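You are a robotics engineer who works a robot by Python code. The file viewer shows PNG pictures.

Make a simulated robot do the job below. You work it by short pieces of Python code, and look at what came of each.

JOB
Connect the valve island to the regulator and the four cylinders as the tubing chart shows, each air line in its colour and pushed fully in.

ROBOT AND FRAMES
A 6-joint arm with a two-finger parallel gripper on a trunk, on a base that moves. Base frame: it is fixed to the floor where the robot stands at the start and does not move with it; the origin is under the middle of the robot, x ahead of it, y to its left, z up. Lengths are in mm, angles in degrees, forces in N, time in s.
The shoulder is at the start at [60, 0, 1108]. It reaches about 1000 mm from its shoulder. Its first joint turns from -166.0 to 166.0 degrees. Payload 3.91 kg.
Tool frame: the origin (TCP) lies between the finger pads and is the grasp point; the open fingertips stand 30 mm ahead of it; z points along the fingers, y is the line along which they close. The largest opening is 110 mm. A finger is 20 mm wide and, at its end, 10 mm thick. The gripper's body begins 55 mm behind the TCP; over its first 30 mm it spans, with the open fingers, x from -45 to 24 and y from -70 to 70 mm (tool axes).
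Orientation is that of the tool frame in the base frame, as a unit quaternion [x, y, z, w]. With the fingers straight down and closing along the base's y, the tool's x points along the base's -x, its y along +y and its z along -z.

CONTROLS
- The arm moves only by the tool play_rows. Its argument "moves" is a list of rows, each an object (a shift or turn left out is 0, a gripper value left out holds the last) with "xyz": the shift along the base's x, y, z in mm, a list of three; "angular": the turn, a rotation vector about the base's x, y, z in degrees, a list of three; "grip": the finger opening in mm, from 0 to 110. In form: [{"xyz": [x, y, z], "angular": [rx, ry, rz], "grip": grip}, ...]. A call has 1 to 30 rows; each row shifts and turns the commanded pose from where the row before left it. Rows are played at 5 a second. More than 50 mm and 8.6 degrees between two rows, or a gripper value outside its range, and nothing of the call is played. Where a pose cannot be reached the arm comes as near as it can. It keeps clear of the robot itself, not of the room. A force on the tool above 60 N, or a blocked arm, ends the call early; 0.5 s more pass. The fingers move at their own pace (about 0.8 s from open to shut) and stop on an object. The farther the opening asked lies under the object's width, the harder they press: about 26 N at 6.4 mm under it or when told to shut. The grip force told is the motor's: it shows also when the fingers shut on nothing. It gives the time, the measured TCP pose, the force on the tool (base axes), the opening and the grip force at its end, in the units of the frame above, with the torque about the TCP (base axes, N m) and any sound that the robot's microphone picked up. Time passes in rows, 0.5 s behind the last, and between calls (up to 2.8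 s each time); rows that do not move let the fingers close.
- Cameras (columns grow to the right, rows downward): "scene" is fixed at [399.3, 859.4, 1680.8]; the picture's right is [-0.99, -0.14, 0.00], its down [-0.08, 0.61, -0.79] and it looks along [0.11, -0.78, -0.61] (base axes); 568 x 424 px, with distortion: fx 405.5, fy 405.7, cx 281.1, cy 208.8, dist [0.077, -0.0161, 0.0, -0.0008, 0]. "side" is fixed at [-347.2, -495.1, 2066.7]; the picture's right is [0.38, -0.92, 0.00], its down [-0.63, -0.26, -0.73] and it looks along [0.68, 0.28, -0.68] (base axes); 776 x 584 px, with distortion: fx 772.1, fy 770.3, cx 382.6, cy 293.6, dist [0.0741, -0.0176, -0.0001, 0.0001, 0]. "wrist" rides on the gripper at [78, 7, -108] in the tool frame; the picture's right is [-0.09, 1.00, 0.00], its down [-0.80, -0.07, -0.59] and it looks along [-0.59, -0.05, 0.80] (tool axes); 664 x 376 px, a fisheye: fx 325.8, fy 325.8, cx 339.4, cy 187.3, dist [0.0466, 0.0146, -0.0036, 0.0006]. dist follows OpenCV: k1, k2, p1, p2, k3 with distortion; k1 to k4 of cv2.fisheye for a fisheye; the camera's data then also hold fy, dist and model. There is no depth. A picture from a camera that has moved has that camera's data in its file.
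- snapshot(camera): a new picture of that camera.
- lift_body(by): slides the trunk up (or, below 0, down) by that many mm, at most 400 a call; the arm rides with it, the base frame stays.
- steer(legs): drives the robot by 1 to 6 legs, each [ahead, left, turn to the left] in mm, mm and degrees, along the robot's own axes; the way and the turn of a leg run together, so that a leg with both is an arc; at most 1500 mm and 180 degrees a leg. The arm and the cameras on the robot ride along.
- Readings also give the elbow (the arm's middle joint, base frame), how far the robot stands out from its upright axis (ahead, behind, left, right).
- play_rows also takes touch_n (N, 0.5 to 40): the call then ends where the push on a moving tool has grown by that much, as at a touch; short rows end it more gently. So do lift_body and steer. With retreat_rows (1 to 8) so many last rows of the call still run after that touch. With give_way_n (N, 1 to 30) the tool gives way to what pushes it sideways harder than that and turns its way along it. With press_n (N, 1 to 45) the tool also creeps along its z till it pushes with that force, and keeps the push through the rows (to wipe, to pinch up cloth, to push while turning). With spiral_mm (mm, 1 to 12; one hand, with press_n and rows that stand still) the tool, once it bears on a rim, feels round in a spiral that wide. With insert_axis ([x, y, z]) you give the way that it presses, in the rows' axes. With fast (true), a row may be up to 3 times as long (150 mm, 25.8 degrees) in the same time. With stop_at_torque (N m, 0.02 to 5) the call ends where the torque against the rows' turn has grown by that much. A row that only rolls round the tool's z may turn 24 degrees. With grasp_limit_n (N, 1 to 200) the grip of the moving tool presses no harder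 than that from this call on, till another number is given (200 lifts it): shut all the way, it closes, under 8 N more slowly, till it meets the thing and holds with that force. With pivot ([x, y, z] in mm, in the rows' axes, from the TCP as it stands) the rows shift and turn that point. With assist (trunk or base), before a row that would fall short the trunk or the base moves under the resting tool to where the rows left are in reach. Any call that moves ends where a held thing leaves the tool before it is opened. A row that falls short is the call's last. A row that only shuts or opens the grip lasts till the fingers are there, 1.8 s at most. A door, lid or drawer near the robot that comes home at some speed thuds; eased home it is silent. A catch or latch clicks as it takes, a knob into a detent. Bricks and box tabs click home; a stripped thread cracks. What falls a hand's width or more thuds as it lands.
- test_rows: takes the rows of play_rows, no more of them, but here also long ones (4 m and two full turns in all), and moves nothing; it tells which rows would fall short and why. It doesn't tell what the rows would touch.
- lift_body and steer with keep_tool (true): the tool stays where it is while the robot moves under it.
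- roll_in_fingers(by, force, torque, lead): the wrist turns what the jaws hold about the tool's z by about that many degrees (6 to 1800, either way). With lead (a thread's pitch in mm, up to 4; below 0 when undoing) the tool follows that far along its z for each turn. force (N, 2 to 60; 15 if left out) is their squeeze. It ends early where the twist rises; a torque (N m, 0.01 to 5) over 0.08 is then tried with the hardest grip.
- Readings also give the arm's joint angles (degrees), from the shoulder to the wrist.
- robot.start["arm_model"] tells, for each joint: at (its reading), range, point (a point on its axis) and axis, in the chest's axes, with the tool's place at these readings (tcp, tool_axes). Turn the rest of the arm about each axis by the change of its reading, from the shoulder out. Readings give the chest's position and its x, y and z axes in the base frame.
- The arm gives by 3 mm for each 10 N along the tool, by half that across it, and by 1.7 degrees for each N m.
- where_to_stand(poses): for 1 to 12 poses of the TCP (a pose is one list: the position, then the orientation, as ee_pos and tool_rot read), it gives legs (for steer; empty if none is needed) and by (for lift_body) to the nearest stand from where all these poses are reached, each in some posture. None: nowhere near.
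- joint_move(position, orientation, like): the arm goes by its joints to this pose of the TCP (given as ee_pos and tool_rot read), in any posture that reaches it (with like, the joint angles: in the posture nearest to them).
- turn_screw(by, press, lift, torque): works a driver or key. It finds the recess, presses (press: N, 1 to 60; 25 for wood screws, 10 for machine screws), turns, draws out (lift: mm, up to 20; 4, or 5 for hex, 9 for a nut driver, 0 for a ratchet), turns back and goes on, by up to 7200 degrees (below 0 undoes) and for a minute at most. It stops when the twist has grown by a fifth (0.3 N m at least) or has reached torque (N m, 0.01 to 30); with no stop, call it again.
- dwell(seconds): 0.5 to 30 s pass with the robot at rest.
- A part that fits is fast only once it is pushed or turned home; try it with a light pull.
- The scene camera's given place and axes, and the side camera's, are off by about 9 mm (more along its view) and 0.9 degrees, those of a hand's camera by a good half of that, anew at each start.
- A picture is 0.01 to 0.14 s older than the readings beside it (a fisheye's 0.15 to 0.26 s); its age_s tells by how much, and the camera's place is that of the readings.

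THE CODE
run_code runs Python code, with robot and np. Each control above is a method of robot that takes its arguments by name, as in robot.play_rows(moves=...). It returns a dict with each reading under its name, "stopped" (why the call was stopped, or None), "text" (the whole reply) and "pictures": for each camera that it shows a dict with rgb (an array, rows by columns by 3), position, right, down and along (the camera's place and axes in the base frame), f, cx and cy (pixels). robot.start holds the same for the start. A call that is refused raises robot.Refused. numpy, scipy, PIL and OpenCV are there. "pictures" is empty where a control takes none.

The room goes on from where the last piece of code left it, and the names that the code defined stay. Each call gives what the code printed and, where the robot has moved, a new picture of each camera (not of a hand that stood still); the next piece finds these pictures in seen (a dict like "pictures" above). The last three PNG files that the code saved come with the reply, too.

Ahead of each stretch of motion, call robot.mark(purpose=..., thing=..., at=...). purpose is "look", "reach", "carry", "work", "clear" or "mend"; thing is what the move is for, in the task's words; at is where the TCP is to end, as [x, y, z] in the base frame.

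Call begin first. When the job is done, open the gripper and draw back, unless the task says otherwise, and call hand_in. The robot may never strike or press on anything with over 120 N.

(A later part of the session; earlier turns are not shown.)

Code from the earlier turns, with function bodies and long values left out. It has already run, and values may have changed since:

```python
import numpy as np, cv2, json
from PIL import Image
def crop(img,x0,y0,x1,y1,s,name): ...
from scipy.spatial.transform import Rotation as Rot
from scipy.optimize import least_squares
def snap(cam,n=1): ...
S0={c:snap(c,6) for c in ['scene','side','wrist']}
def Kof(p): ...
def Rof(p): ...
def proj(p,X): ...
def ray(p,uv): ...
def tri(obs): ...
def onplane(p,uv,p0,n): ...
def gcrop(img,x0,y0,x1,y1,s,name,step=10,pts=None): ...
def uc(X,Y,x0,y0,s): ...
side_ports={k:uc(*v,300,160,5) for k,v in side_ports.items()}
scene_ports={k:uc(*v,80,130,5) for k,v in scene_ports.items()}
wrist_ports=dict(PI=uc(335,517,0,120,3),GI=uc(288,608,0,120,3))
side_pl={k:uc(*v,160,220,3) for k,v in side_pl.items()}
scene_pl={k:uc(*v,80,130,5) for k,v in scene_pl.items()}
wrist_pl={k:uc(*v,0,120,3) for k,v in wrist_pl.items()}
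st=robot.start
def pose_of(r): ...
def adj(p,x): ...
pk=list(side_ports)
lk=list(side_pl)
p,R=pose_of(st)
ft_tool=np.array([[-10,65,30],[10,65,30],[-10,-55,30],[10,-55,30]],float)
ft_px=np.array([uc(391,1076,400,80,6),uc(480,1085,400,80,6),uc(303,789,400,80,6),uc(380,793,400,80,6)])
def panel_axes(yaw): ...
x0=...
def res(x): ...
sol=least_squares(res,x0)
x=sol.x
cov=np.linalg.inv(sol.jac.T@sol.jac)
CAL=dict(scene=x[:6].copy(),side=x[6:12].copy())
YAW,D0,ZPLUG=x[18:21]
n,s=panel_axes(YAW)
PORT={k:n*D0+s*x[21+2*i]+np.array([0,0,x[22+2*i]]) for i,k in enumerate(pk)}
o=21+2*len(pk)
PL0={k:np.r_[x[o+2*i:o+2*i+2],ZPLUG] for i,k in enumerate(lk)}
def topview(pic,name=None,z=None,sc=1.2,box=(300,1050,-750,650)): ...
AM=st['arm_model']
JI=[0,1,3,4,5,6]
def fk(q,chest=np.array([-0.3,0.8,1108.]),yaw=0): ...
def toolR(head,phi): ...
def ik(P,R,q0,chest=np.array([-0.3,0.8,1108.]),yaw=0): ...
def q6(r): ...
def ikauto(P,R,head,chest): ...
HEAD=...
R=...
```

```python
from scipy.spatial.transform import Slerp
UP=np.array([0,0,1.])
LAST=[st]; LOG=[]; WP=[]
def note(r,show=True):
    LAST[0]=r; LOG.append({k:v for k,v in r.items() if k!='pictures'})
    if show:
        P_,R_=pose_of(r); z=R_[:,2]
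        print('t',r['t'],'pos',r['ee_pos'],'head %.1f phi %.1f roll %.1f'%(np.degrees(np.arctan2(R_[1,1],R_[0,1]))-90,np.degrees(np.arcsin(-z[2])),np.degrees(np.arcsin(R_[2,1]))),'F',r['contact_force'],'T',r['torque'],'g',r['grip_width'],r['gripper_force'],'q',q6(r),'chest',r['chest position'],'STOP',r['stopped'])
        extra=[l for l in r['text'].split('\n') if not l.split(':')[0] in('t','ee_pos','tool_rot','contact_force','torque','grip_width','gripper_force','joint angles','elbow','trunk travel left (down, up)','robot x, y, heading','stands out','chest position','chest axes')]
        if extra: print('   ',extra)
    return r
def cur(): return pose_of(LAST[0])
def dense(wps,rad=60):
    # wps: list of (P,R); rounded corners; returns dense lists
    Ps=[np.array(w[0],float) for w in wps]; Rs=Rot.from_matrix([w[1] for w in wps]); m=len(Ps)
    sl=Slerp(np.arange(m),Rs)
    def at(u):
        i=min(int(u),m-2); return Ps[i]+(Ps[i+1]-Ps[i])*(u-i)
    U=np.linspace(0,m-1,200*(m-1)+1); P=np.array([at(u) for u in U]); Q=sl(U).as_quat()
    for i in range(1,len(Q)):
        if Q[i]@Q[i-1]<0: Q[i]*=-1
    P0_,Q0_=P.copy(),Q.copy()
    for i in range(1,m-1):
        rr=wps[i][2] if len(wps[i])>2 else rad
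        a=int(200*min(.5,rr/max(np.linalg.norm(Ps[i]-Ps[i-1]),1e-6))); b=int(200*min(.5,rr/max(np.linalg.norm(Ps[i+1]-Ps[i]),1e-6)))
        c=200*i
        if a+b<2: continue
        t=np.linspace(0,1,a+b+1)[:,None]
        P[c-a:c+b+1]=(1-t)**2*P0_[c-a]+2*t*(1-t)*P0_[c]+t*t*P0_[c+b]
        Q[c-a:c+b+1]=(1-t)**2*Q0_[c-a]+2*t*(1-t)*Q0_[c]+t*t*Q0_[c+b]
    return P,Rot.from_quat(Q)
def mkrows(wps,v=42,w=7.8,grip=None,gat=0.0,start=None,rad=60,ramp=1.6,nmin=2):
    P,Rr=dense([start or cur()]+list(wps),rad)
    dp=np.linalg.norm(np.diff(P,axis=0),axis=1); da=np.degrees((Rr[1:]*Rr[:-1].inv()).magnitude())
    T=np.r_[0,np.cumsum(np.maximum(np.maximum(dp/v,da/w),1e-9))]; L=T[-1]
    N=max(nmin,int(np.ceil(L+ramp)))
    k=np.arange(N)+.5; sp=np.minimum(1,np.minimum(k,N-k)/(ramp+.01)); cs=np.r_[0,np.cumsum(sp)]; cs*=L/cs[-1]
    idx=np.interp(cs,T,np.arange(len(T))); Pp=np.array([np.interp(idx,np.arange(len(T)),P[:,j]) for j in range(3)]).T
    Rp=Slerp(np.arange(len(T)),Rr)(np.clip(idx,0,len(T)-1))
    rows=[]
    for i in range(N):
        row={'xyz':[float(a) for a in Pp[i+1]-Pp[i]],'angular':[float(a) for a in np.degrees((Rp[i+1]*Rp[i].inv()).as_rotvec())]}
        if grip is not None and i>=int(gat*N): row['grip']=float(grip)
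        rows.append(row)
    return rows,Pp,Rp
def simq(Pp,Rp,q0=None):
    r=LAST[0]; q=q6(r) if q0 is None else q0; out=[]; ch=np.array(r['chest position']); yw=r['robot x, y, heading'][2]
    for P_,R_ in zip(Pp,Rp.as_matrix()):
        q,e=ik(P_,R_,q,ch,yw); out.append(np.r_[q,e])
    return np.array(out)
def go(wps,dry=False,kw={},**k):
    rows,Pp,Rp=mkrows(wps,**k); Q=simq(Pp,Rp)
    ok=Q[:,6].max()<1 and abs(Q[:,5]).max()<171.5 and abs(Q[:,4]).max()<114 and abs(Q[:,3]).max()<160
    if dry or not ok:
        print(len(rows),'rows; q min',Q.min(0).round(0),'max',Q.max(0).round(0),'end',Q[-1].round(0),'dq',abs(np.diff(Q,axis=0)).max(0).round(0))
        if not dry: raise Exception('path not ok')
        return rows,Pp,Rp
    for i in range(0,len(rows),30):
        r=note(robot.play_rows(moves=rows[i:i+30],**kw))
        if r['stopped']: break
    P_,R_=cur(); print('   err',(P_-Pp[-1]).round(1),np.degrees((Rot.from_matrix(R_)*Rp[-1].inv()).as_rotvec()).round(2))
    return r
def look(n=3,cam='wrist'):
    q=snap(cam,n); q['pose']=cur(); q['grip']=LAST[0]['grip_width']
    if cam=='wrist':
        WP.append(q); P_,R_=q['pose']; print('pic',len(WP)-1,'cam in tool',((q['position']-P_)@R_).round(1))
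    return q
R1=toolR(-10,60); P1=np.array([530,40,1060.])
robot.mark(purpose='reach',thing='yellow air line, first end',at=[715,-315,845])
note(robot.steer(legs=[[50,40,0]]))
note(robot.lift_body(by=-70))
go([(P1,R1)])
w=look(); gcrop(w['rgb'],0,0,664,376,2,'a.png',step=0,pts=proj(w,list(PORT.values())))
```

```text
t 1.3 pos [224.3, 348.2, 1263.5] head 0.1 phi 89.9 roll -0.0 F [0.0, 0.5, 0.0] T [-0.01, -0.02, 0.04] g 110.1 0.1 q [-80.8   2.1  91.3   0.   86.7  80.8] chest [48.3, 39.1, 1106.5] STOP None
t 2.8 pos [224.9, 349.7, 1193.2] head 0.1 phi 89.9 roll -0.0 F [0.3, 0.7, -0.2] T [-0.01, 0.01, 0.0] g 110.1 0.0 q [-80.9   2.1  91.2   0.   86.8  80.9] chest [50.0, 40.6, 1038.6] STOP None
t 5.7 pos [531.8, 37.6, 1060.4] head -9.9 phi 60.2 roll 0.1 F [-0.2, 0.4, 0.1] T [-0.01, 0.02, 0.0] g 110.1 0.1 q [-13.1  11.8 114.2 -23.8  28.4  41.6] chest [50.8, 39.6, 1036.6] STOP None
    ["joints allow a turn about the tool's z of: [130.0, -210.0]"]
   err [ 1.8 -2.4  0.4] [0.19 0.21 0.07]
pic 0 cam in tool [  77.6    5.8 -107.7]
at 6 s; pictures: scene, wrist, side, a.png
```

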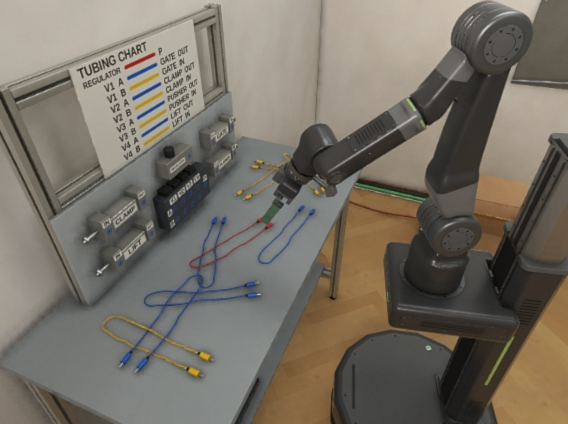

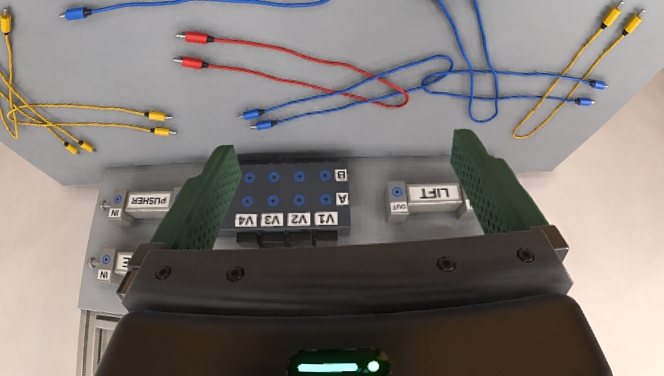

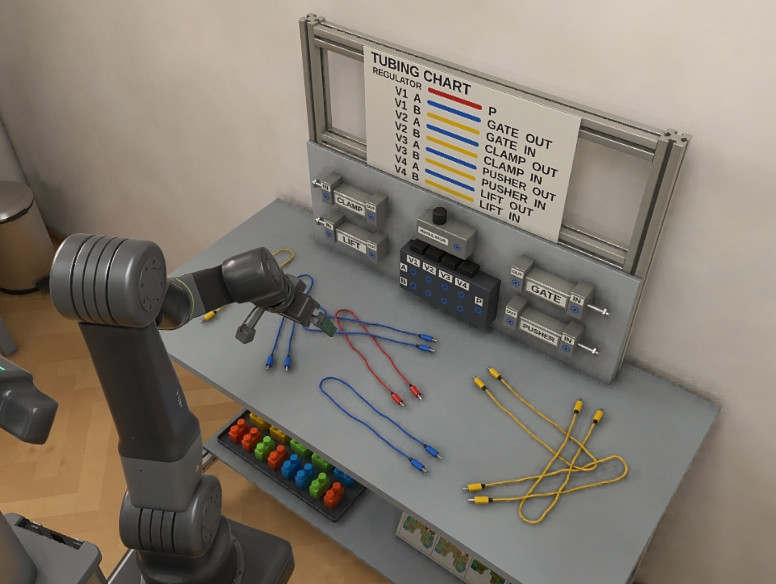

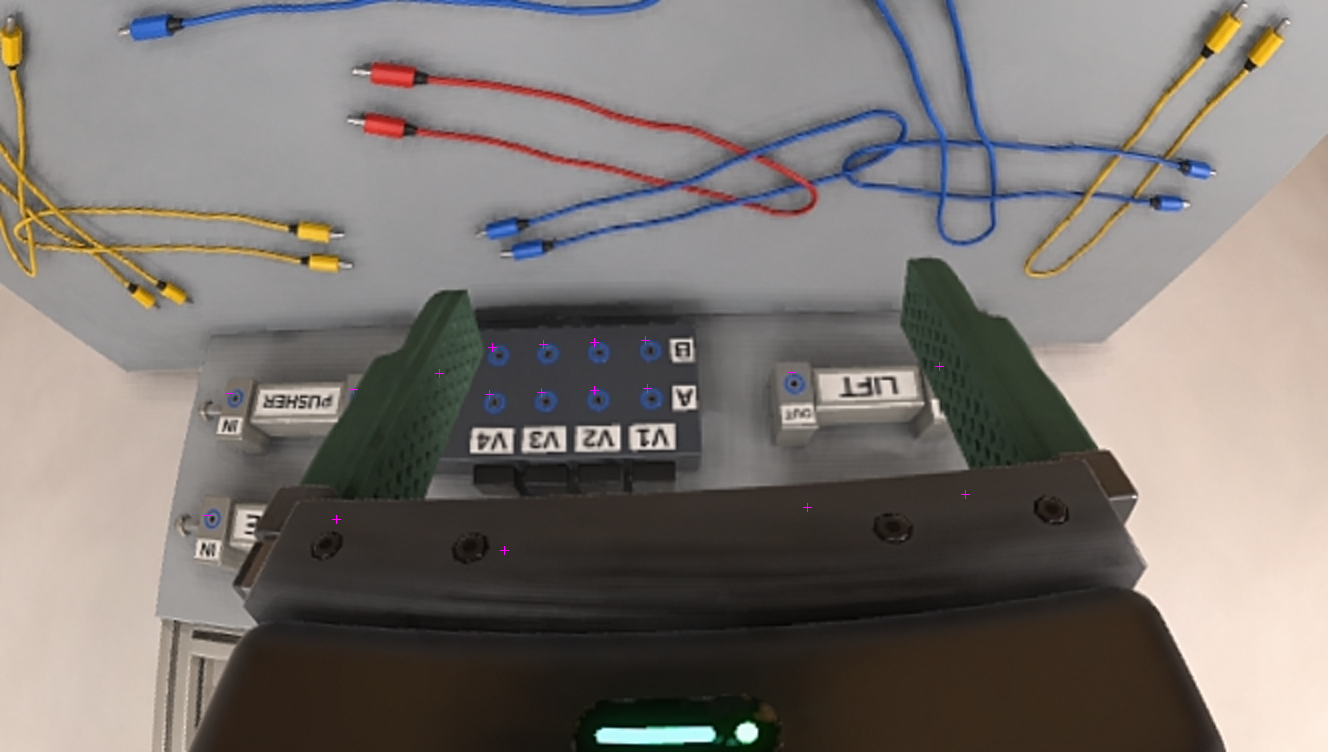

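```python
print(LAST[0]['text']); 
for nm,pp in(('reply',LAST[0]['pictures'].get('wrist')),('seen',seen.get('wrist')),('snap',WP[0])):
    if pp is not None: print(nm,pp['position'],pp['right'],pp['along'],pp['age_s'])
def rectify(pic,C,ax1,ax2,half=14,sc=6,key='f32'):
    g=(np.arange(int(2*half*sc))+.5)/sc-half; A,B=np.meshgrid(g,g)
    Wp=C+A.reshape(-1,1)*ax1+B.reshape(-1,1)*ax2
    uv=proj(pic,Wp).astype(np.float32).reshape(A.shape+(2,))
    return cv2.remap(pic.get(key,pic['rgb']).astype(np.float32),uv[...,0],uv[...,1],cv2.INTER_CUBIC),A,B
def findport(pic,C,half=18,r0=5.5,sig=1.6):
    n_,s_=panel_axes(YAW); sc=5
    im,A,B=rectify(pic,C,s_,-UP,half+9,sc)
    bl=np.clip(im[...,2]-im[...,0]-0.0,0,None); 
    g=(np.arange(-9*sc,9*sc+1))/sc; a,b=np.meshgrid(g,g); rr=np.hypot(a,b)
    T=np.exp(-(rr-r0)**2/2/sig**2).astype(np.float32)
    m=cv2.matchTemplate(bl.astype(np.float32),T,cv2.TM_CCOEFF); mn=cv2.matchTemplate(bl.astype(np.float32),T,cv2.TM_CCOEFF_NORMED)
    i,j=np.unravel_index(m.argmax(),m.shape)
    def sub(a,b,c): return .5*(a-c)/(a-2*b+c)
    di=sub(m[i-1,j],m[i,j],m[i+1,j]) if 0<i<m.shape[0]-1 else 0; dj=sub(m[i,j-1],m[i,j],m[i,j+1]) if 0<j<m.shape[1]-1 else 0
    a0=(j+dj+9*sc+.5)/sc-half-9; b0=(i+di+9*sc+.5)/sc-half-9
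    X=C+a0*s_-b0*UP
    return proj(pic,X)[0],X,float(mn[i,j]),im
def colmask(im,col):
    r,g,b=[im[...,i].astype(float) for i in range(3)]
    return {'Y':np.minimum(r,g)-b,'B':b-r,'R':r-np.maximum(g,b)}[col]
def findblob(pic,C,col,half=30,sc=4,thr=.45,ro=4.0):
    d=C-pic['position'];d/=np.linalg.norm(d);a1=np.cross(d,UP);a1/=np.linalg.norm(a1);a2=np.cross(d,a1)
    im,A,B=rectify(pic,C,a1,a2,half,sc); m=colmask(im,col); m=m-np.median(m)
    M=(m>thr*np.percentile(m,99)).astype(np.uint8); k=int(ro*sc)
    M=cv2.morphologyEx(M,cv2.MORPH_CLOSE,np.ones((sc+1,sc+1),np.uint8))
    O=cv2.morphologyEx(M,cv2.MORPH_OPEN,cv2.getStructuringElement(cv2.MORPH_ELLIPSE,(2*k+1,2*k+1)))
    nl,lab,stt,cen=cv2.connectedComponentsWithStats(O)
    if nl<2: return None
    i=1+np.argmin(np.linalg.norm(cen[1:]-half*sc,axis=1)); sel=lab==i
    X=C+A[sel].mean()*a1+B[sel].mean()*a2
    return proj(pic,X)[0],X,sel.sum()/sc/sc,im
w=WP[0]; OBS=[]; tiles=[]
for k in ['V1A','V2A','V3A','V4A','V1B','V2B','V3B','V4B','LO','PI','GI']:
    uv,X,q,im=findport(w,PORT[k]); print(k,uv.round(2),(X-PORT[k]).round(1),round(q,2)); OBS.append((0,k,uv)); tiles.append(uv)
for k in ['Y1a','Y1b','B1a','B1b','B3a','B3b','Ra','Rb','B4b','Y2a','Y2b','Y3a','Y3b']:
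    o_=findblob(w,PL0[k],k[0]); print(k,o_[0].round(2),(o_[1]-PL0[k]).round(1),round(o_[2])); OBS.append((0,k,o_[0])); tiles.append(o_[0])
gcrop(w['rgb'],0,0,664,280,2.4 if False else 2,'a.png',step=0,pts=tiles)
# the same detectors on the fixed pictures
FOBS=[]
for c,pd,ld in(('side',side_ports,side_pl),('scene',scene_ports,scene_pl)):
    pic=adj(S0[c],CAL[c]); e=[]
    for k in pd:
        uv,X,q,im=findport(pic,PORT[k],half=5); FOBS.append((c,k,uv)); e.append(uv-pd[k])
    print(c,np.mean(e,0).round(2),np.abs(e).max(0).round(2)); e=[]
    for k in ld:
        o_=findblob(pic,PL0[k],k[0],ro=4.5); FOBS.append((c,k,o_[0])); e.append(o_[0]-ld[k])
    print(c,np.mean(e,0).round(2),np.abs(e).max(0).round(2))
```

```text
t: 5.7
ee_pos: [531.8, 37.6, 1060.4]
tool_rot: [0.084, 0.963, -0.021, 0.256]
contact_force: [-0.2, 0.4, 0.1]
torque: [-0.01, 0.02, 0.0]
grip_width: 110.1
gripper_force: 0.1
joint angles: [-13.1, 11.8, 0.0, 114.2, -23.8, 28.4, 41.6]
elbow: [149.8, 49.0, 1468.5]
joints allow a turn about the tool's z of: [130.0, -210.0]
trunk travel left (down, up): [-452.0, 88.0]
robot x, y, heading: [48.1, 41.3, 0.2]
stands out: [516.0, 280.0, 280.0, 280.0]
chest position: [50.8, 39.6, 1036.6]
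chest axes: [[1.0, 0.001, -0.0003], [-0.001, 1.0, -0.0001], [0.0003, 0.0001, 1.0]]
seen [ 413.7   64.  1115.4] [0.2489 0.9674 0.0478] [ 0.8902 -0.209  -0.4048] 0.187
snap [ 413.7   64.  1115.4] [0.2489 0.9674 0.0478] [ 0.8902 -0.209  -0.4048] 0.187
V1A [325.34 198.85] [0.8 3.  8.8] 0.71
V2A [298.71 199.55] [0.9 3.3 8.3] 0.68
V3A [272.54 200.19] [1.1 4.  8. ] 0.7
V4A [246.93 201.04] [1.3 4.9 7.6] 0.63
V1B [324.78 174.97] [1.  3.5 9.5] 0.68
V2B [299.07 175.77] [1.  3.8 9.3] 0.71
V3B [273.58 176.5 ] [1.2 4.4 8.7] 0.71
V4B [248.88 177.39] [1.5 5.6 8.2] 0.66
LO [396.79 191.55] [ 0.3  1.3 10.5] 0.78
PI [117.38 198.86] [2.2 8.1 4.8] 0.83
GI [105.83 259.11] [1.7 6.4 3.2] 0.75
Y1a [632.26  23.89] [10.4  0.2  9.3] 244
Y1b [610.85  16.55] [10.1  0.7  9.1] 243
B1a [584.97 101.39] [ 7.8  0.3 11.5] 225
B1b [599.34  84.72] [ 8.1  1.4 12. ] 194
B3a [263.37 124.81] [6.3 2.  6.3] 254
B3b [250.65 114.37] [7.3 2.6 6.3] 245
Ra [195.73  37.31] [8.7 3.5 2.8] 276
Rb [191.59  62.69] [8.7 3.7 3.2] 276
B4b [73.93 13.67] [9.  2.  0.2] 230
Y2a [161.46 131.08] [6.7 2.9 3.5] 275
Y2b [156.24 115.6 ] [6.7 2.4 3.4] 285
Y3a [ 86.66 146.59] [7.7 3.4 1.2] 227
Y3b [ 71.42 148.47] [7.8 3.6 0.3] 224
side [0.03 0.02] [0.29 0.23]
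side [-0.23 -0.33] [0.96 0.94]
scene [-0.11 -0.04] [0.51 0.38]
scene [ 0.02 -0.08] [0.49 0.36]
at 6 s; pictures: a.png
```

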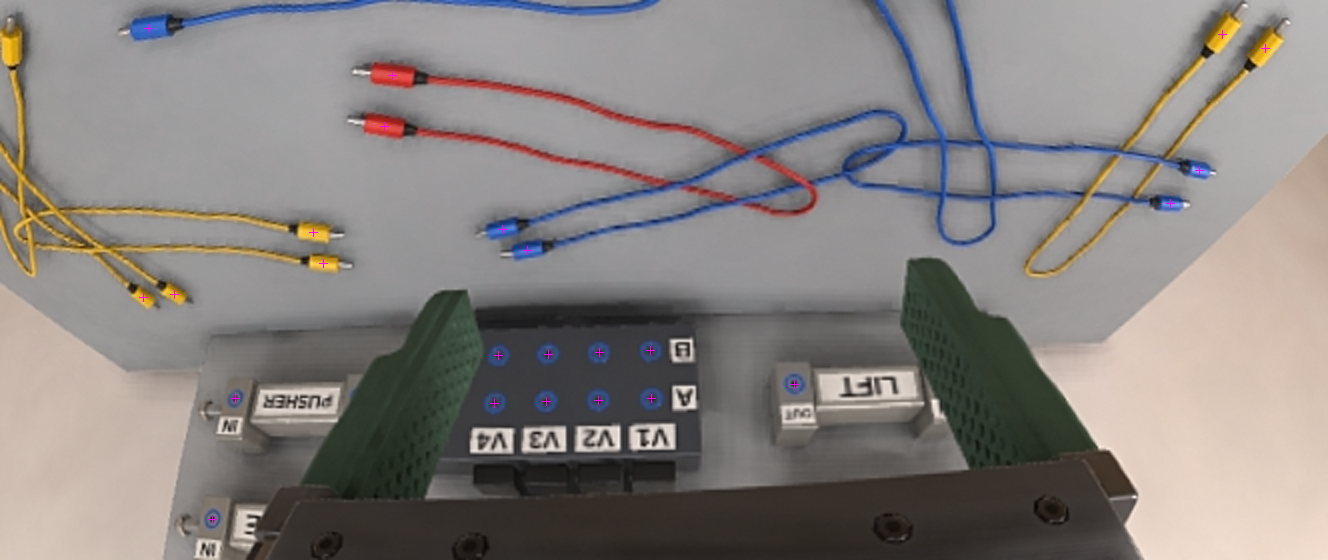

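```python
def wadj(pic,h,e=None):
    # h: hand-eye correction in camera axes; e: pose noise in base axes
    R=Rof(pic); q=dict(pic); pos=pic['position']+h[:3]@R; R2=Rot.from_rotvec(np.radians(h[3:6])).as_matrix()@R
    if e is not None:
        pos=pos+e[:3]; R2=R2@Rot.from_rotvec(np.radians(e[3:6])).as_matrix().T
    q['position']=pos; q['right'],q['down'],q['along']=R2; return q
S0['wrist']['pose']=pose_of(st); WP.append(S0['wrist'])   # index 1: the start picture
for k,uv in {**wrist_ports,**wrist_pl}.items():
    o_=findport(WP[1],onplane(WP[1],uv,n*D0,n)[0],half=4) if k in PORT else findblob(WP[1],onplane(WP[1],uv,[0,0,ZPLUG],UP)[0],k[0],ro=4.5)
    OBS.append((1,k,o_[0]))
FT=[('scene',pose_of(st)[0]+ft_tool@pose_of(st)[1].T,ft_px)]
WF_tool=np.array([[10,-55,30],[10,55,30],[-10,-55,30],[-10,55,30]],float)
HE=np.zeros(6); EN={}
def BA(show=True,spos=0.7,srot=0.08,extra=None):
    global CAL,HE,EN,YAW,D0,ZPLUG,PORT,PL0,n,s
    ids=sorted({o[0] for o in OBS})
    x0=np.r_[CAL['scene'],CAL['side'],HE,YAW,D0,ZPLUG,np.array([[PORT[k]@s,PORT[k][2]] for k in pk]).ravel(),np.array([PL0[k][:2] for k in lk]).ravel(),np.array([EN.get(i,np.zeros(6)) for i in ids]).ravel()]
    o1=21;o2=o1+2*len(pk);o3=o2+2*len(lk); allk=pk+lk; ki={k:i for i,k in enumerate(allk)}
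    G={}
    for c,k,uv in FOBS+OBS: G.setdefault(c,[]).append((ki[k],uv))
    G={c:(np.array([a for a,b in v]),np.array([b for a,b in v])) for c,v in G.items()}
    def pts(x):
        n_,s_=panel_axes(x[18]); Z=x[o1:o2].reshape(-1,2)
        return np.r_[n_*x[19]+Z[:,:1]*s_+Z[:,1:]*UP,np.c_[x[o2:o3].reshape(-1,2),np.full(len(lk),x[20])]],Z
    def parts(x):
        X,Z=pts(x); Z={k:Z[i] for i,k in enumerate(pk)}
        cams=dict(scene=adj(S0['scene'],x[:6]),side=adj(S0['side'],x[6:12]))
        for j,i in enumerate(ids): cams[i]=wadj(WP[i],x[12:18],x[o3+6*j:o3+6*j+6])
        r={'prior':np.r_[x[:3]/6,x[3:6]/.55,x[6:9]/6,x[9:12]/.55,x[12:15]/3,x[15:18]/.33,(x[o3:].reshape(-1,6)/np.r_[[spos]*3,[srot]*3]).ravel()]}
        for c,(ii,uv) in G.items():
            sg=np.where(ii<len(pk),.2,.35)
            if not isinstance(c,str):
                dist=np.linalg.norm(X[ii]-cams[c]['position'],axis=1); sg=np.hypot(sg,np.where(ii<len(pk),.15,.4)*326/dist)
            r[c]=((proj(cams[c],X[ii])-uv)/sg[:,None]).ravel()
        g=[(Z[a][1]-Z[b][1])/.1 for a,b in(('CI','GI'),('CO','GO'),('LI','PI'),('LO','PO'),('CI','CO'),('LI','LO'),('V1A','V2A'),('V1A','V3A'),('V1A','V4A'),('V1B','V2B'),('V1B','V3B'),('V1B','V4B'))]
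        g+=[(Z[a][0]-Z[b][0])/.1 for a,b in(('CI','LI'),('CO','LO'),('GI','PI'),('GO','PO'),('V1A','V1B'),('V2A','V2B'),('V3A','V3B'),('V4A','V4B'))]
        r['grid']=np.array(g)
        r['ft']=np.concatenate([(proj(cams[c],W_)-uv).ravel()/1.0 for c,W_,uv in FT])
        if extra: r['extra']=extra(x,cams,X)
        return r
    sol=least_squares(lambda x:np.concatenate(list(parts(x).values())),x0,loss='soft_l1',f_scale=2.0); x=sol.x
    CAL=dict(scene=x[:6].copy(),side=x[6:12].copy()); HE=x[12:18].copy(); YAW,D0,ZPLUG=x[18:21]; n,s=panel_axes(YAW)
    X,Z=pts(x); PORT={k:X[i] for i,k in enumerate(pk)}; PL0={k:X[len(pk)+i] for i,k in enumerate(lk)}
    EN={i:x[o3+6*j:o3+6*j+6].copy() for j,i in enumerate(ids)}
    if show:
        np.set_printoptions(suppress=True,linewidth=200)
        sd=np.sqrt(np.diag(np.linalg.inv(sol.jac.T@sol.jac)))
        print('rms',{k:round(float(np.sqrt(np.mean(v**2))),2) for k,v in parts(x).items()})
        print('scene',x[:6].round(2),'side',x[6:12].round(2)); print('HE',HE.round(2),'+-',sd[12:18].round(2)); print('yaw,D0,zplug',x[18:21].round(2),sd[18:21].round(2))
        for i in ids: print(' noise',i,EN[i].round(2))
        print('V4B',PORT['V4B'].round(1),sd[o1+2*pk.index('V4B'):][:2].round(2))
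BA()
print(PL0['Y2a'])
R2=toolR(8,60); P2=np.array([655,-190,945.])
go([(P2,R2)],dry=True);
```

```text
rms {'prior': 0.74, 'side': 0.48, 'scene': 0.77, 0: 0.43, 1: 0.43, 'grid': 0.11, 'ft': 0.36}
scene [ 0.85  2.81  3.05  0.04 -0.07  0.45] side [-0.73 -1.04  2.47  0.33  0.62 -0.52]
HE [-1.64 -1.29 -4.79 -0.29  0.01  0.58] +- [2.25 1.92 1.7  0.12 0.11 0.1 ]
yaw,D0,zplug [-14.92 855.66 825.74] [0.14 2.59 2.65]
 noise 0 [-0.35  0.23 -0.28 -0.04  0.11  0.07]
 noise 1 [ 0.29 -0.24  0.18  0.   -0.07 -0.07]
V4B [ 834.9 -189.8  877.4] [2.63 2.65]
[ 726.96475983 -302.74432434  825.73774043]
9 rows; q min [-13.  12.  82. -24.  22. -51.   0.] max [ 22.  42. 114.  28.  33.  42.   0.] end [ 22.  42.  82.  28.  33. -51.   0.] dq [ 6.  4.  5. 10.  3. 16.  0.]
at 6 s; pictures: none, as the robot has not moved
```

```python
CMD=[None]
go([(P2,R2)])
w=look(); wa=wadj(w,HE)
gcrop(w['rgb'],0,0,664,280,2,'a.png',step=0,pts=proj(wa,list(PORT.values())+list(PL0.values())))
F1={c:look(3,c) for c in('scene','side')}
```

```text
t 8.7 pos [654.5, -190.3, 944.6] head 7.9 phi 59.8 roll -0.2 F [0.4, 0.2, -0.3] T [-0.01, -0.06, 0.0] g 110.1 0.0 q [ 22.2  41.7  82.6  28.1  31.9 -51. ] chest [50.4, 38.8, 1036.9] STOP None
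    ["joints allow a turn about the tool's z of: [220.0, -120.0]"]
   err [-0.5 -0.3 -0.4] [-0.2  -0.23 -0.1 ]
pic 2 cam in tool [  77.     7.9 -108.4]
at 9 s; pictures: scene, wrist, side, a.png
```

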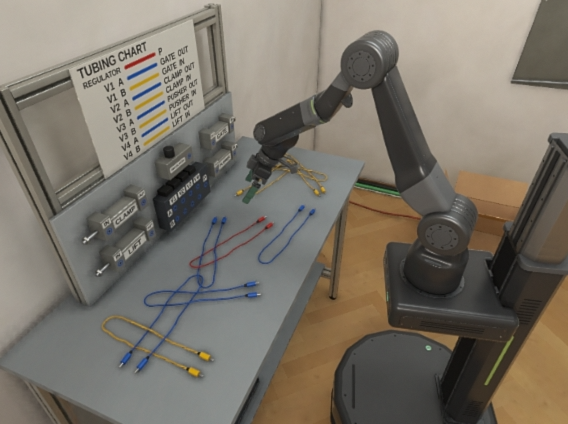

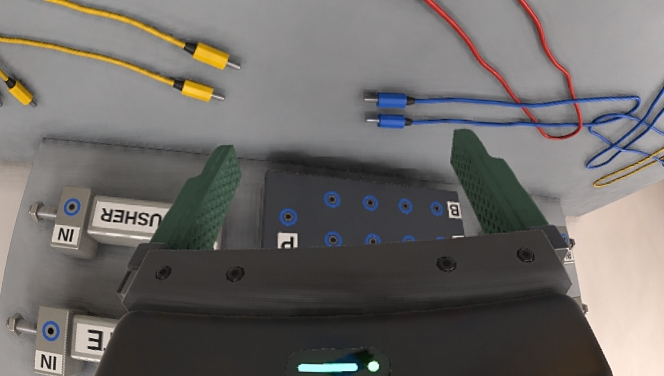

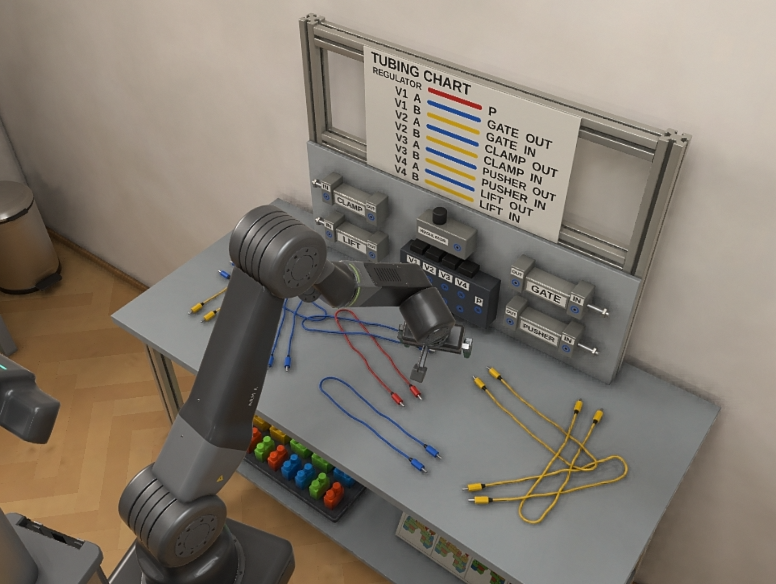

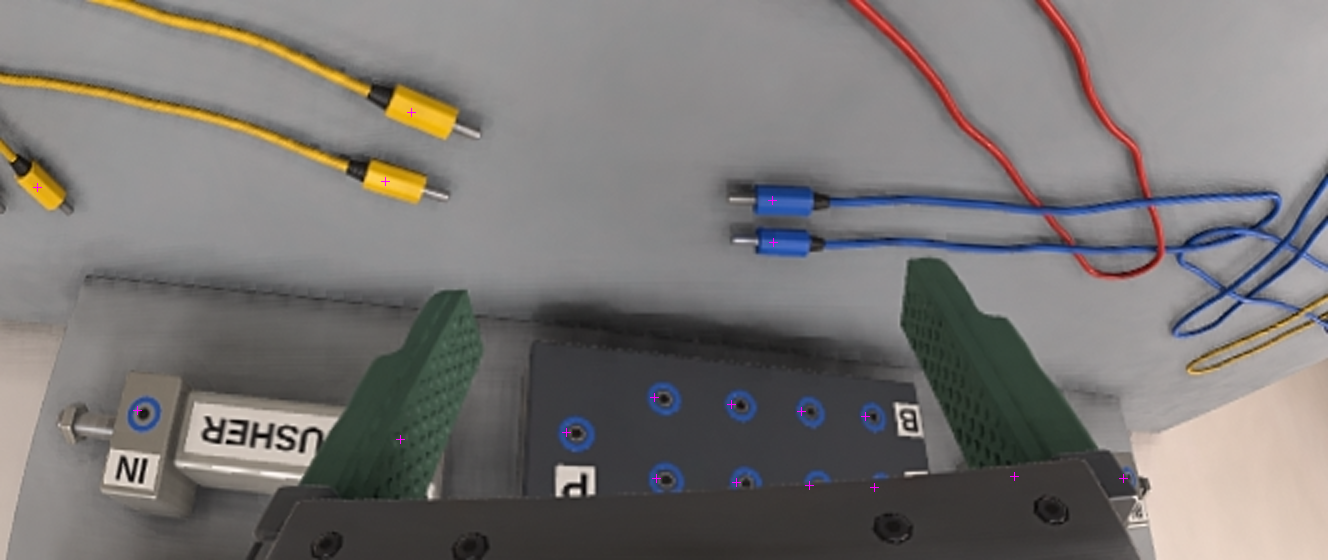

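```python
def addobs(i,ports=(),plugs=(),half=10):
    global OBS
    OBS=[o for o in OBS if o[0]!=i or (o[1] not in ports and o[1] not in plugs)]
    wa=wadj(WP[i],HE,EN.get(i)); pts=[]
    for k in ports:
        uv,X,q,im=findport(wa,PORT[k],half=half,r0=6.3,sig=1.3); print(k,uv.round(2),(X-PORT[k]).round(1),round(q,2)); OBS.append((i,k,uv)); pts.append(uv)
    for k in plugs:
        o_=findblob(wa,PL0[k],k[0]); print(k,o_[0].round(2),(o_[1]-PL0[k]).round(1),round(o_[2])); OBS.append((i,k,o_[0])); pts.append(o_[0])
    return pts
pts=addobs(2,['V1B','V2B','V3B','V4B','P','PI','GI'],['Y2a','Y2b','B3a','B3b','Y3a'])
BA()
gcrop(WP[2]['rgb'],160,30,260,115,12,'a.png',step=0)
gcrop(WP[2]['rgb'],260,80,440,240,7,'b.png',step=0,pts=pts)
```

```text
V1B [436.19 208.08] [ 1.5  5.7 -0.1] 0.83
V2B [404.9 205.4] [ 1.4  5.4 -0. ] 0.82
V3B [369.99 202.42] [1.4 5.2 0.2] 0.83
V4B [331.65 198.86] [1.3 4.9 0.2] 0.82
P [287.79 216.4 ] [1.2 4.7 0.4] 0.83
PI [ 71.57 206.67] [1.  3.7 1.3] 0.84
GI [ 50.38 330.58] [1.1 4.  2.1] 0.82
Y2a [196.9   90.52] [ 1.4  3.4 -0.4] 275
Y2b [210.62  55.91] [ 1.2  3.7 -0.6] 275
B3a [391.75 121.17] [-0.8  5.2  0.7] 265
B3b [391.89 100.38] [-0.7  5.   0.8] 262
Y3a [21.22 93.95] [ 2.4  1.9 -0.6] 236
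rms {'prior': 0.85, 'side': 0.47, 'scene': 0.79, 0: 0.48, 1: 0.44, 2: 0.31, 'grid': 0.13, 'ft': 0.32}
scene [-0.87  0.03  0.6   0.02 -0.1   0.47] side [ 3.27  3.52 -1.33  0.34  0.64 -0.48]
HE [-1.89 -0.83 -6.76 -0.25 -0.07  0.53] +- [2.09 1.88 1.61 0.1  0.1  0.08]
yaw,D0,zplug [-14.88 850.94 829.19] [0.12 1.92 2.31]
 noise 0 [-0.45  1.44 -0.04 -0.08  0.12  0.1 ]
 noise 1 [ 0.41 -0.25 -0.01  0.01 -0.05 -0.02]
 noise 2 [ 0.11 -0.87 -0.09  0.06 -0.01 -0.07]
V4B [ 831.  -186.2  880.6] [2.48 2.29]
at 9 s; pictures: a.png, b.png
```

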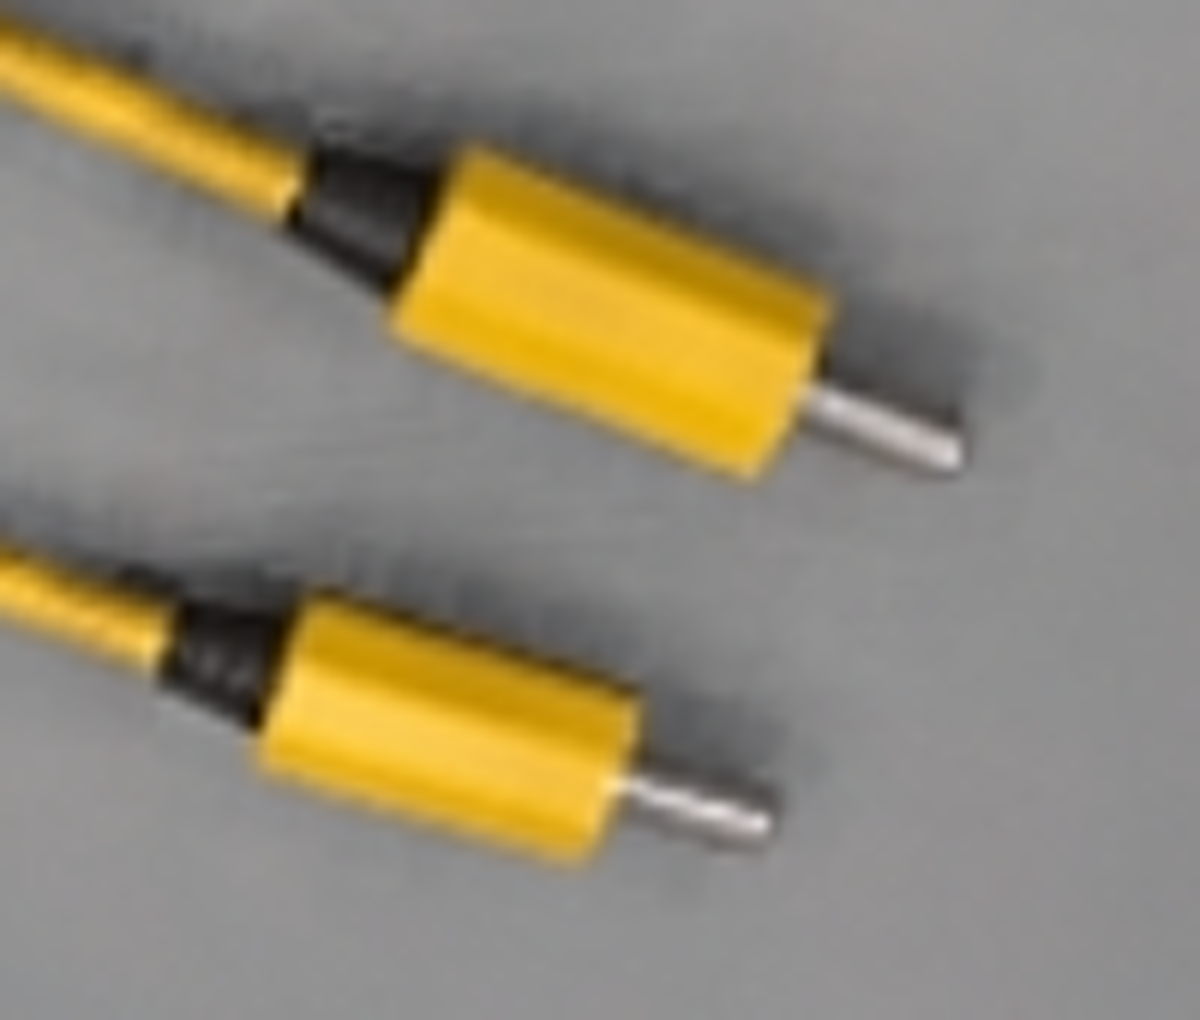

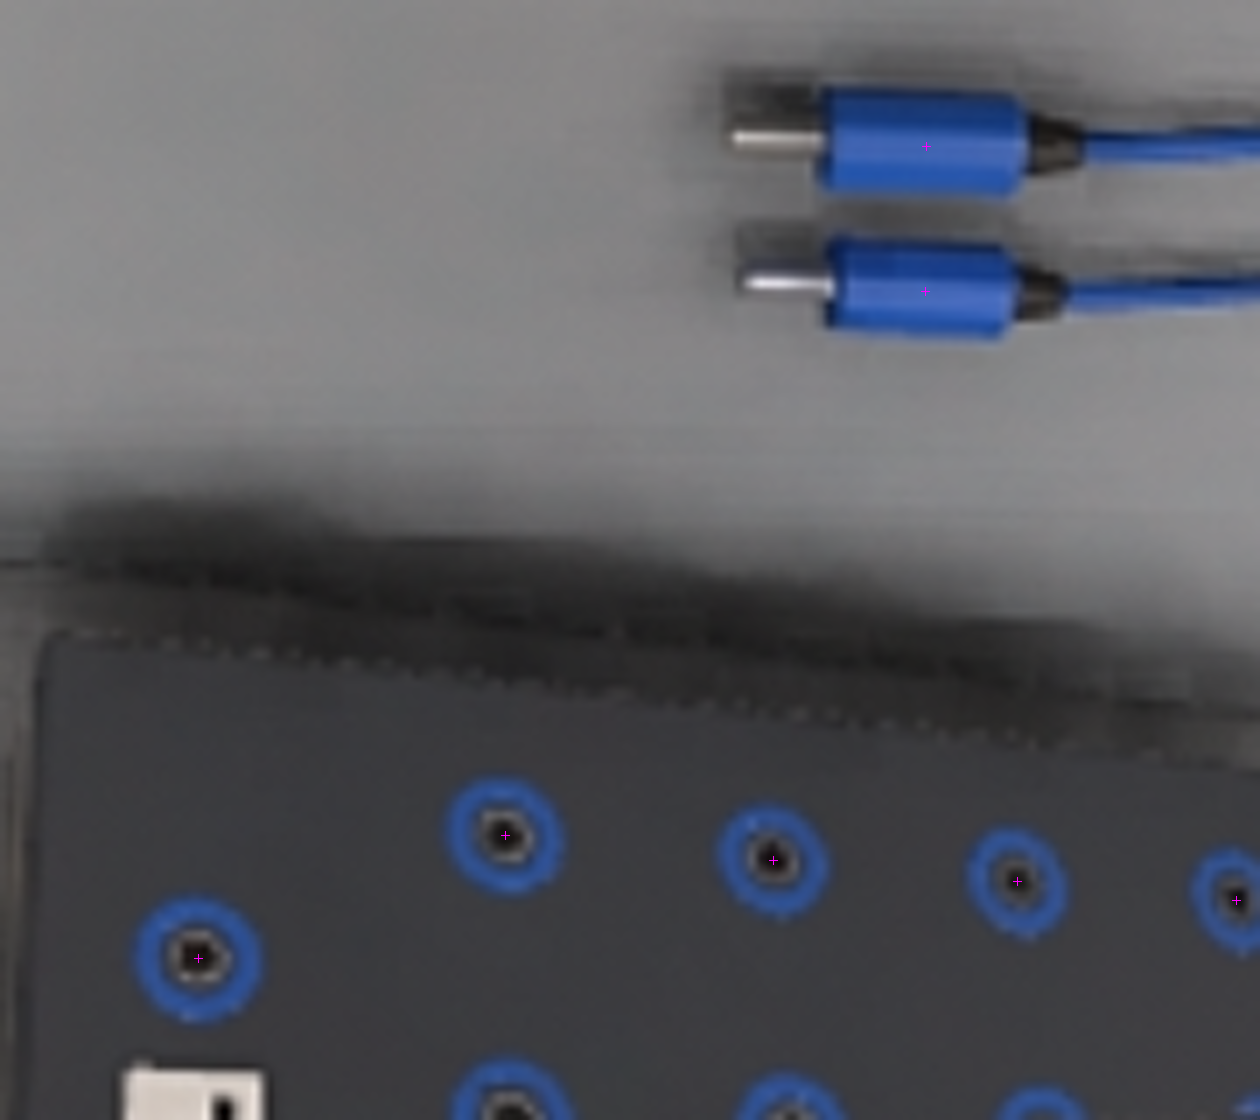

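```python
from scipy.spatial import ConvexHull
PLG=dict(L=26.,W=13.,T=12.)
def axes_of(head,pitch=0,roll=0):
    h=np.radians(head);p_=np.radians(pitch);u=np.array([np.cos(h)*np.cos(p_),np.sin(h)*np.cos(p_),np.sin(p_)]);v=np.array([-np.sin(h),np.cos(h),0]);w_=np.cross(u,v)
    c,s_=np.cos(np.radians(roll)),np.sin(np.radians(roll))
    return u,c*v+s_*w_,c*w_-s_*v
def prism(C,ax,L,W):
    u,v,w_=ax; a=np.radians(22.5+45*np.arange(8)); r=W/2/np.cos(np.radians(22.5))
    ring=r*(np.cos(a)[:,None]*v+np.sin(a)[:,None]*w_)
    return np.r_[C+ring+u*L/2,C+ring-u*L/2]
def chroma(im,col):
    im=im.astype(float); return colmask(im,col)/(im.max(-1)+25)
def contour(pic,C,col,rad=26,up=6,fr=.5):
    uv=proj(pic,C)[0]; dist=np.linalg.norm(C-pic['position']); h=int(rad*pic['f']/dist*1.15)+3
    H,Wd=pic['rgb'].shape[:2]; x0=max(0,int(uv[0])-h);x1=min(Wd,int(uv[0])+h);y0=max(0,int(uv[1])-h);y1=min(H,int(uv[1])+h)
    im=cv2.resize(pic.get('f32',pic['rgb'])[y0:y1,x0:x1].astype(np.float32),None,fx=up,fy=up,interpolation=cv2.INTER_CUBIC)
    m=chroma(im,col); bg=np.percentile(m,30); top=np.percentile(m,98); M=(m>bg+fr*(top-bg)).astype(np.uint8)
    k=max(1,int(2.8*pic['f']/dist*up)); O=cv2.morphologyEx(cv2.morphologyEx(M,cv2.MORPH_CLOSE,np.ones((up,up),np.uint8)),cv2.MORPH_OPEN,cv2.getStructuringElement(cv2.MORPH_ELLIPSE,(2*k+1,2*k+1)))
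    nl,lab,stt,cen=cv2.connectedComponentsWithStats(O); c0=(uv-[x0,y0]+.5)*up
    i=1+np.argmin(np.linalg.norm(cen[1:]-c0,axis=1)); sel=cv2.dilate((lab==i).astype(np.uint8),np.ones((k+1,k+1),np.uint8))&M
    cs,_=cv2.findContours(sel,cv2.RETR_EXTERNAL,cv2.CHAIN_APPROX_NONE); c=max(cs,key=len)[:,0,:].astype(float)
    c=c[::max(1,len(c)//120)]
    return (c+.5)/up-.5+[x0,y0],(x0,y0,x1,y1)
def hulldist(uv,pts):
    eq=ConvexHull(uv).equations; return (pts@eq[:,:2].T+eq[:,2]).max(1)
def drawplug(pic,C,ax,box,sc=None,pts=None,extra=None):
    x0,y0,x1,y1=box; sc=sc or max(2,int(420/(x1-x0))); a=gcrop(pic['rgb'],x0,y0,x1,y1,sc,None,step=0,pts=extra)
    f=lambda X:tuple(np.round(((proj(pic,X)[0]-[x0,y0]+.5)*sc-.5)).astype(int))
    V=prism(C,ax,PLG['L'],PLG['W']); uv=proj(pic,V); hv=ConvexHull(uv).vertices
    for i,j in zip(hv,np.roll(hv,1)): cv2.line(a,f(V[i]),f(V[j]),(255,0,255),1)
    cv2.line(a,f(C+ax[0]*PLG['L']/2),f(C+ax[0]*(PLG['L']/2+PLG['T'])),(0,255,0),1); cv2.line(a,f(C-ax[0]*PLG['L']/2),f(C-ax[0]*(PLG['L']/2+8)),(0,255,255),1)
    if pts is not None:
        for u,v in pts: cv2.circle(a,(int((u-x0+.5)*sc),int((v-y0+.5)*sc)),1,(255,255,255),-1)
    return a
def sheet(ims,name,cols=4):
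    H=max(i.shape[0] for i in ims);Wd=max(i.shape[1] for i in ims); rws=(len(ims)+cols-1)//cols; cols=min(cols,len(ims))
    o=np.zeros((H*rws,Wd*cols,3),np.uint8)
    for k,i in enumerate(ims): o[(k//cols)*H:(k//cols)*H+i.shape[0],(k%cols)*Wd:(k%cols)*Wd+i.shape[1]]=i
    Image.fromarray(o).save(name)
def fitplug(pics,C,head,col,free='',z=None,pitch=0.):
    C=np.array(C,float); 
    if z is not None: C[2]=z
    cs=[contour(p_,C,col) for p_ in pics]
    def un(x):
        d=dict(zip(free,x[3:])); return np.r_[x[:2],d.get('z',C[2])],axes_of(x[2],d.get('p',pitch),d.get('r',0)),d.get('L',PLG['L']),d.get('W',PLG['W'])
    def r(x):
        c,ax,L,W=un(x); V=prism(c,ax,L,W)
        return np.concatenate([hulldist(proj(p_,V),pts) for p_,(pts,b) in zip(pics,cs)])
    ini=dict(z=C[2],p=pitch,r=0,L=PLG['L'],W=PLG['W'])
    c0=onplane(pics[0],cs[0][0].mean(0),C,UP)[0]
    so=least_squares(r,np.r_[c0[:2],head,[ini[f] for f in free]],loss='soft_l1',f_scale=.4); c,ax,L,W=un(so.x)
    return dict(C=c,head=so.x[2],x=so.x,ax=ax,rms=float(np.sqrt(np.mean(so.fun**2))),ims=[drawplug(p_,c,ax,b,pts=pts) for p_,(pts,b) in zip(pics,cs)])
def W_(i): return wadj(WP[i],HE,EN.get(i))
ims=[]
for k in['Y2a','Y2b','B3a','B3b']:
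    f=fitplug([W_(2),W_(0)],PL0[k],HEAD[k],k[0],free='LW'); print(k,f['x'].round(2),round(f['rms'],2),PL0[k].round(1)); ims+=f['ims']
sheet(ims,'a.png')
```

```text
Y2a [ 722.88 -298.72   58.55   24.2    11.91] 0.33 [ 723.8 -298.5  829.2]
Y2b [ 686.25 -277.39   54.03   23.75   12.08] 0.3 [ 686.9 -277.2  829.2]
B3a [ 767.86 -132.66  -92.65   22.46   11.75] 0.34 [ 768.6 -132.5  829.2]
B3b [ 737.74 -138.71  -90.55   22.22   11.99] 0.34 [ 738.2 -138.5  829.2]
at 9 s; pictures: a.png
```

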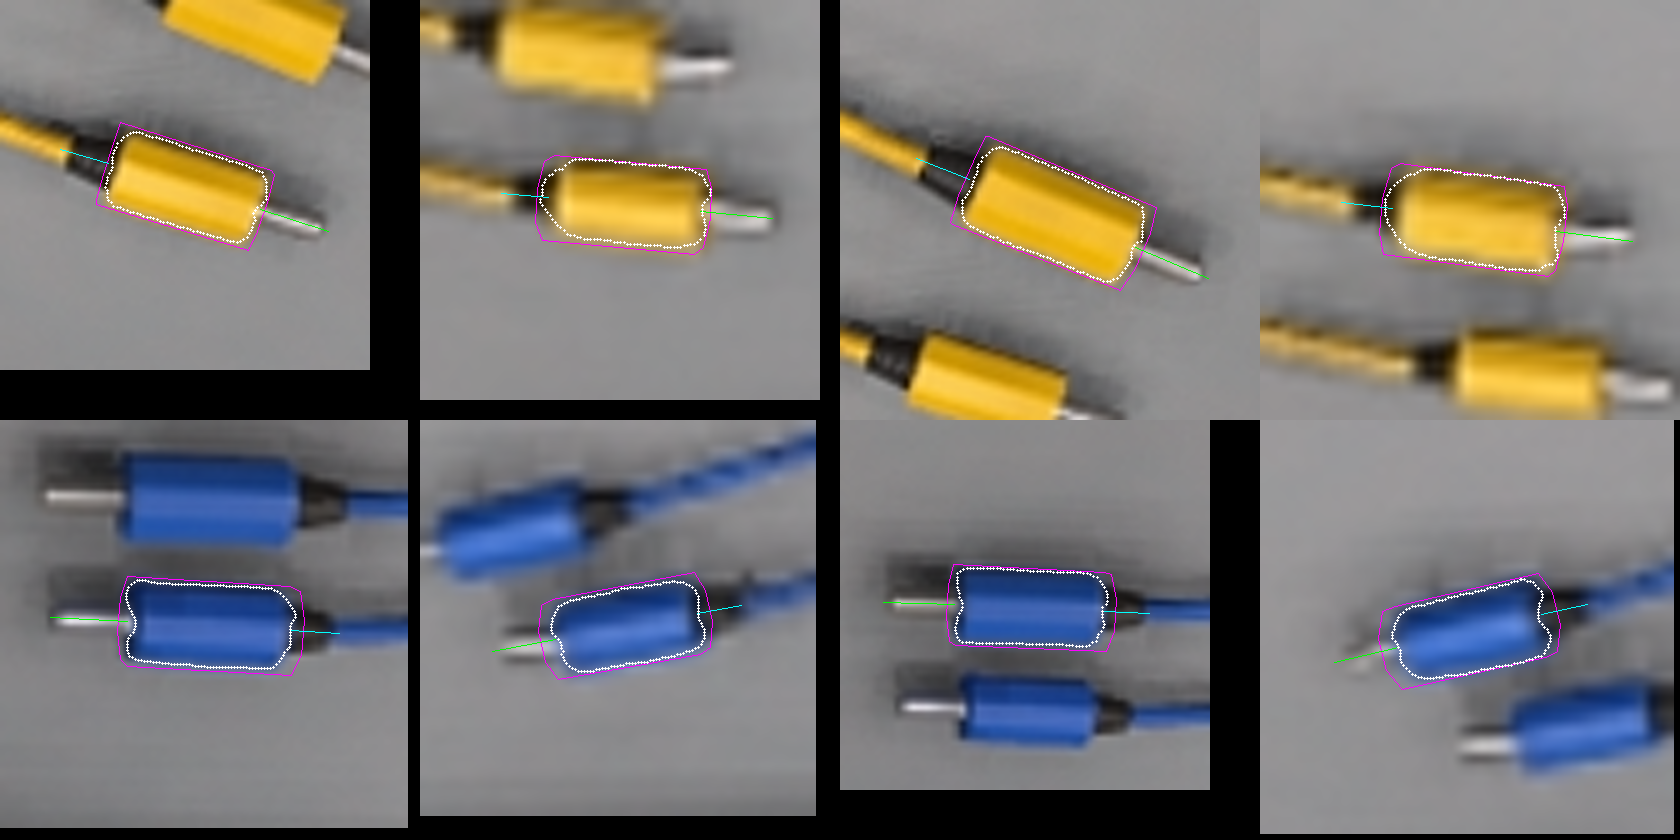

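```python
PLG.update(L=24.,W=12.,T=12.)
PHI=60.
def grasp_pose(C,head,phi=None,a=0.3,h=0.0):
    R=toolR(head,PHI if phi is None else phi); u=axes_of(head)[0]
    return np.array(C)+a*u+h*UP-30*R[:,2],R
Cg=np.array([722.9,-298.7,ZPLUG]); hg=58.
Pg,Rg=grasp_pose(Cg,hg)
Ph=Pg-45*Rg[:,2]
def body_pts(P,R,g=26):
    B=[[x,y,z] for x in(-24,24) for y in(-70,70) for z in(-55,-110)]+[[-45,y,z] for y in(-25,25) for z in(-55,-110)]+[[x,y,30] for x in(-10,10) for y in(-g/2-10,g/2+10)]+[[x,y,z] for x in(60,105) for y in(-15,30) for z in(-90,-135)]+[[55*np.cos(t),55*np.sin(t),z] for t in np.arange(8)*np.pi/4 for z in(-150,-260)]
    return P+np.array(B,float)@R.T
def clear(Pp,Rp):
    Rm=Rp.as_matrix() if hasattr(Rp,'as_matrix') else Rp
    A=np.array([body_pts(P_,R_) for P_,R_ in zip(Pp,Rm)])
    S_=A@s-PORT['V1A']@s; d=D0-A@n; d=np.where((S_>-330)&(S_<490),d,999)
    return 'clear of face plane %.0f, lowest %.1f over table'%(d.min(),A[...,2].min()-(ZPLUG-6))
rows,Pp,Rp=go([(Ph,Rg)],dry=True); print(clear(Pp,Rp),clear([Pg],[Rg]))
robot.mark(purpose='reach',thing='yellow air line for V4 B, first end',at=Pg.round().tolist())
go([(Ph,Rg)],grip=26)
w=look(); wa=wadj(w,HE)
gcrop(w['rgb'],0,0,664,280,2,'a.png',step=0,pts=proj(wa,list(PORT.values())+list(PL0.values())))
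F2={c:look(3,c) for c in('scene','side')}
```

```text
9 rows; q min [  22.   42.   38.   28.   32. -101.    0.] max [ 36.  67.  83.  34.  78. -51.   0.] end [  36.   67.   38.   31.   78. -101.    0.] dq [3. 4. 7. 3. 7. 9. 0.]
clear of face plane 22, lowest 40.0 over table clear of face plane 15, lowest 1.0 over table
t 10.9 pos [702.3, -330.4, 894.4] head 57.8 phi 60.3 roll 0.1 F [0.4, -0.6, 1.0] T [-0.02, 0.01, 0.01] g 26.1 0.0 q [  35.8   67.2   38.3   30.3   78.4 -100.9] chest [52.1, 37.0, 1037.2] STOP None
    ["joints allow a turn about the tool's z of: [270.0, -70.0]"]
   err [-0.9 -0.2  0.3] [-0.16  0.25 -0.17]
pic 3 cam in tool [  77.     7.8 -109.1]
at 11 s; pictures: scene, wrist, side, a.png
```

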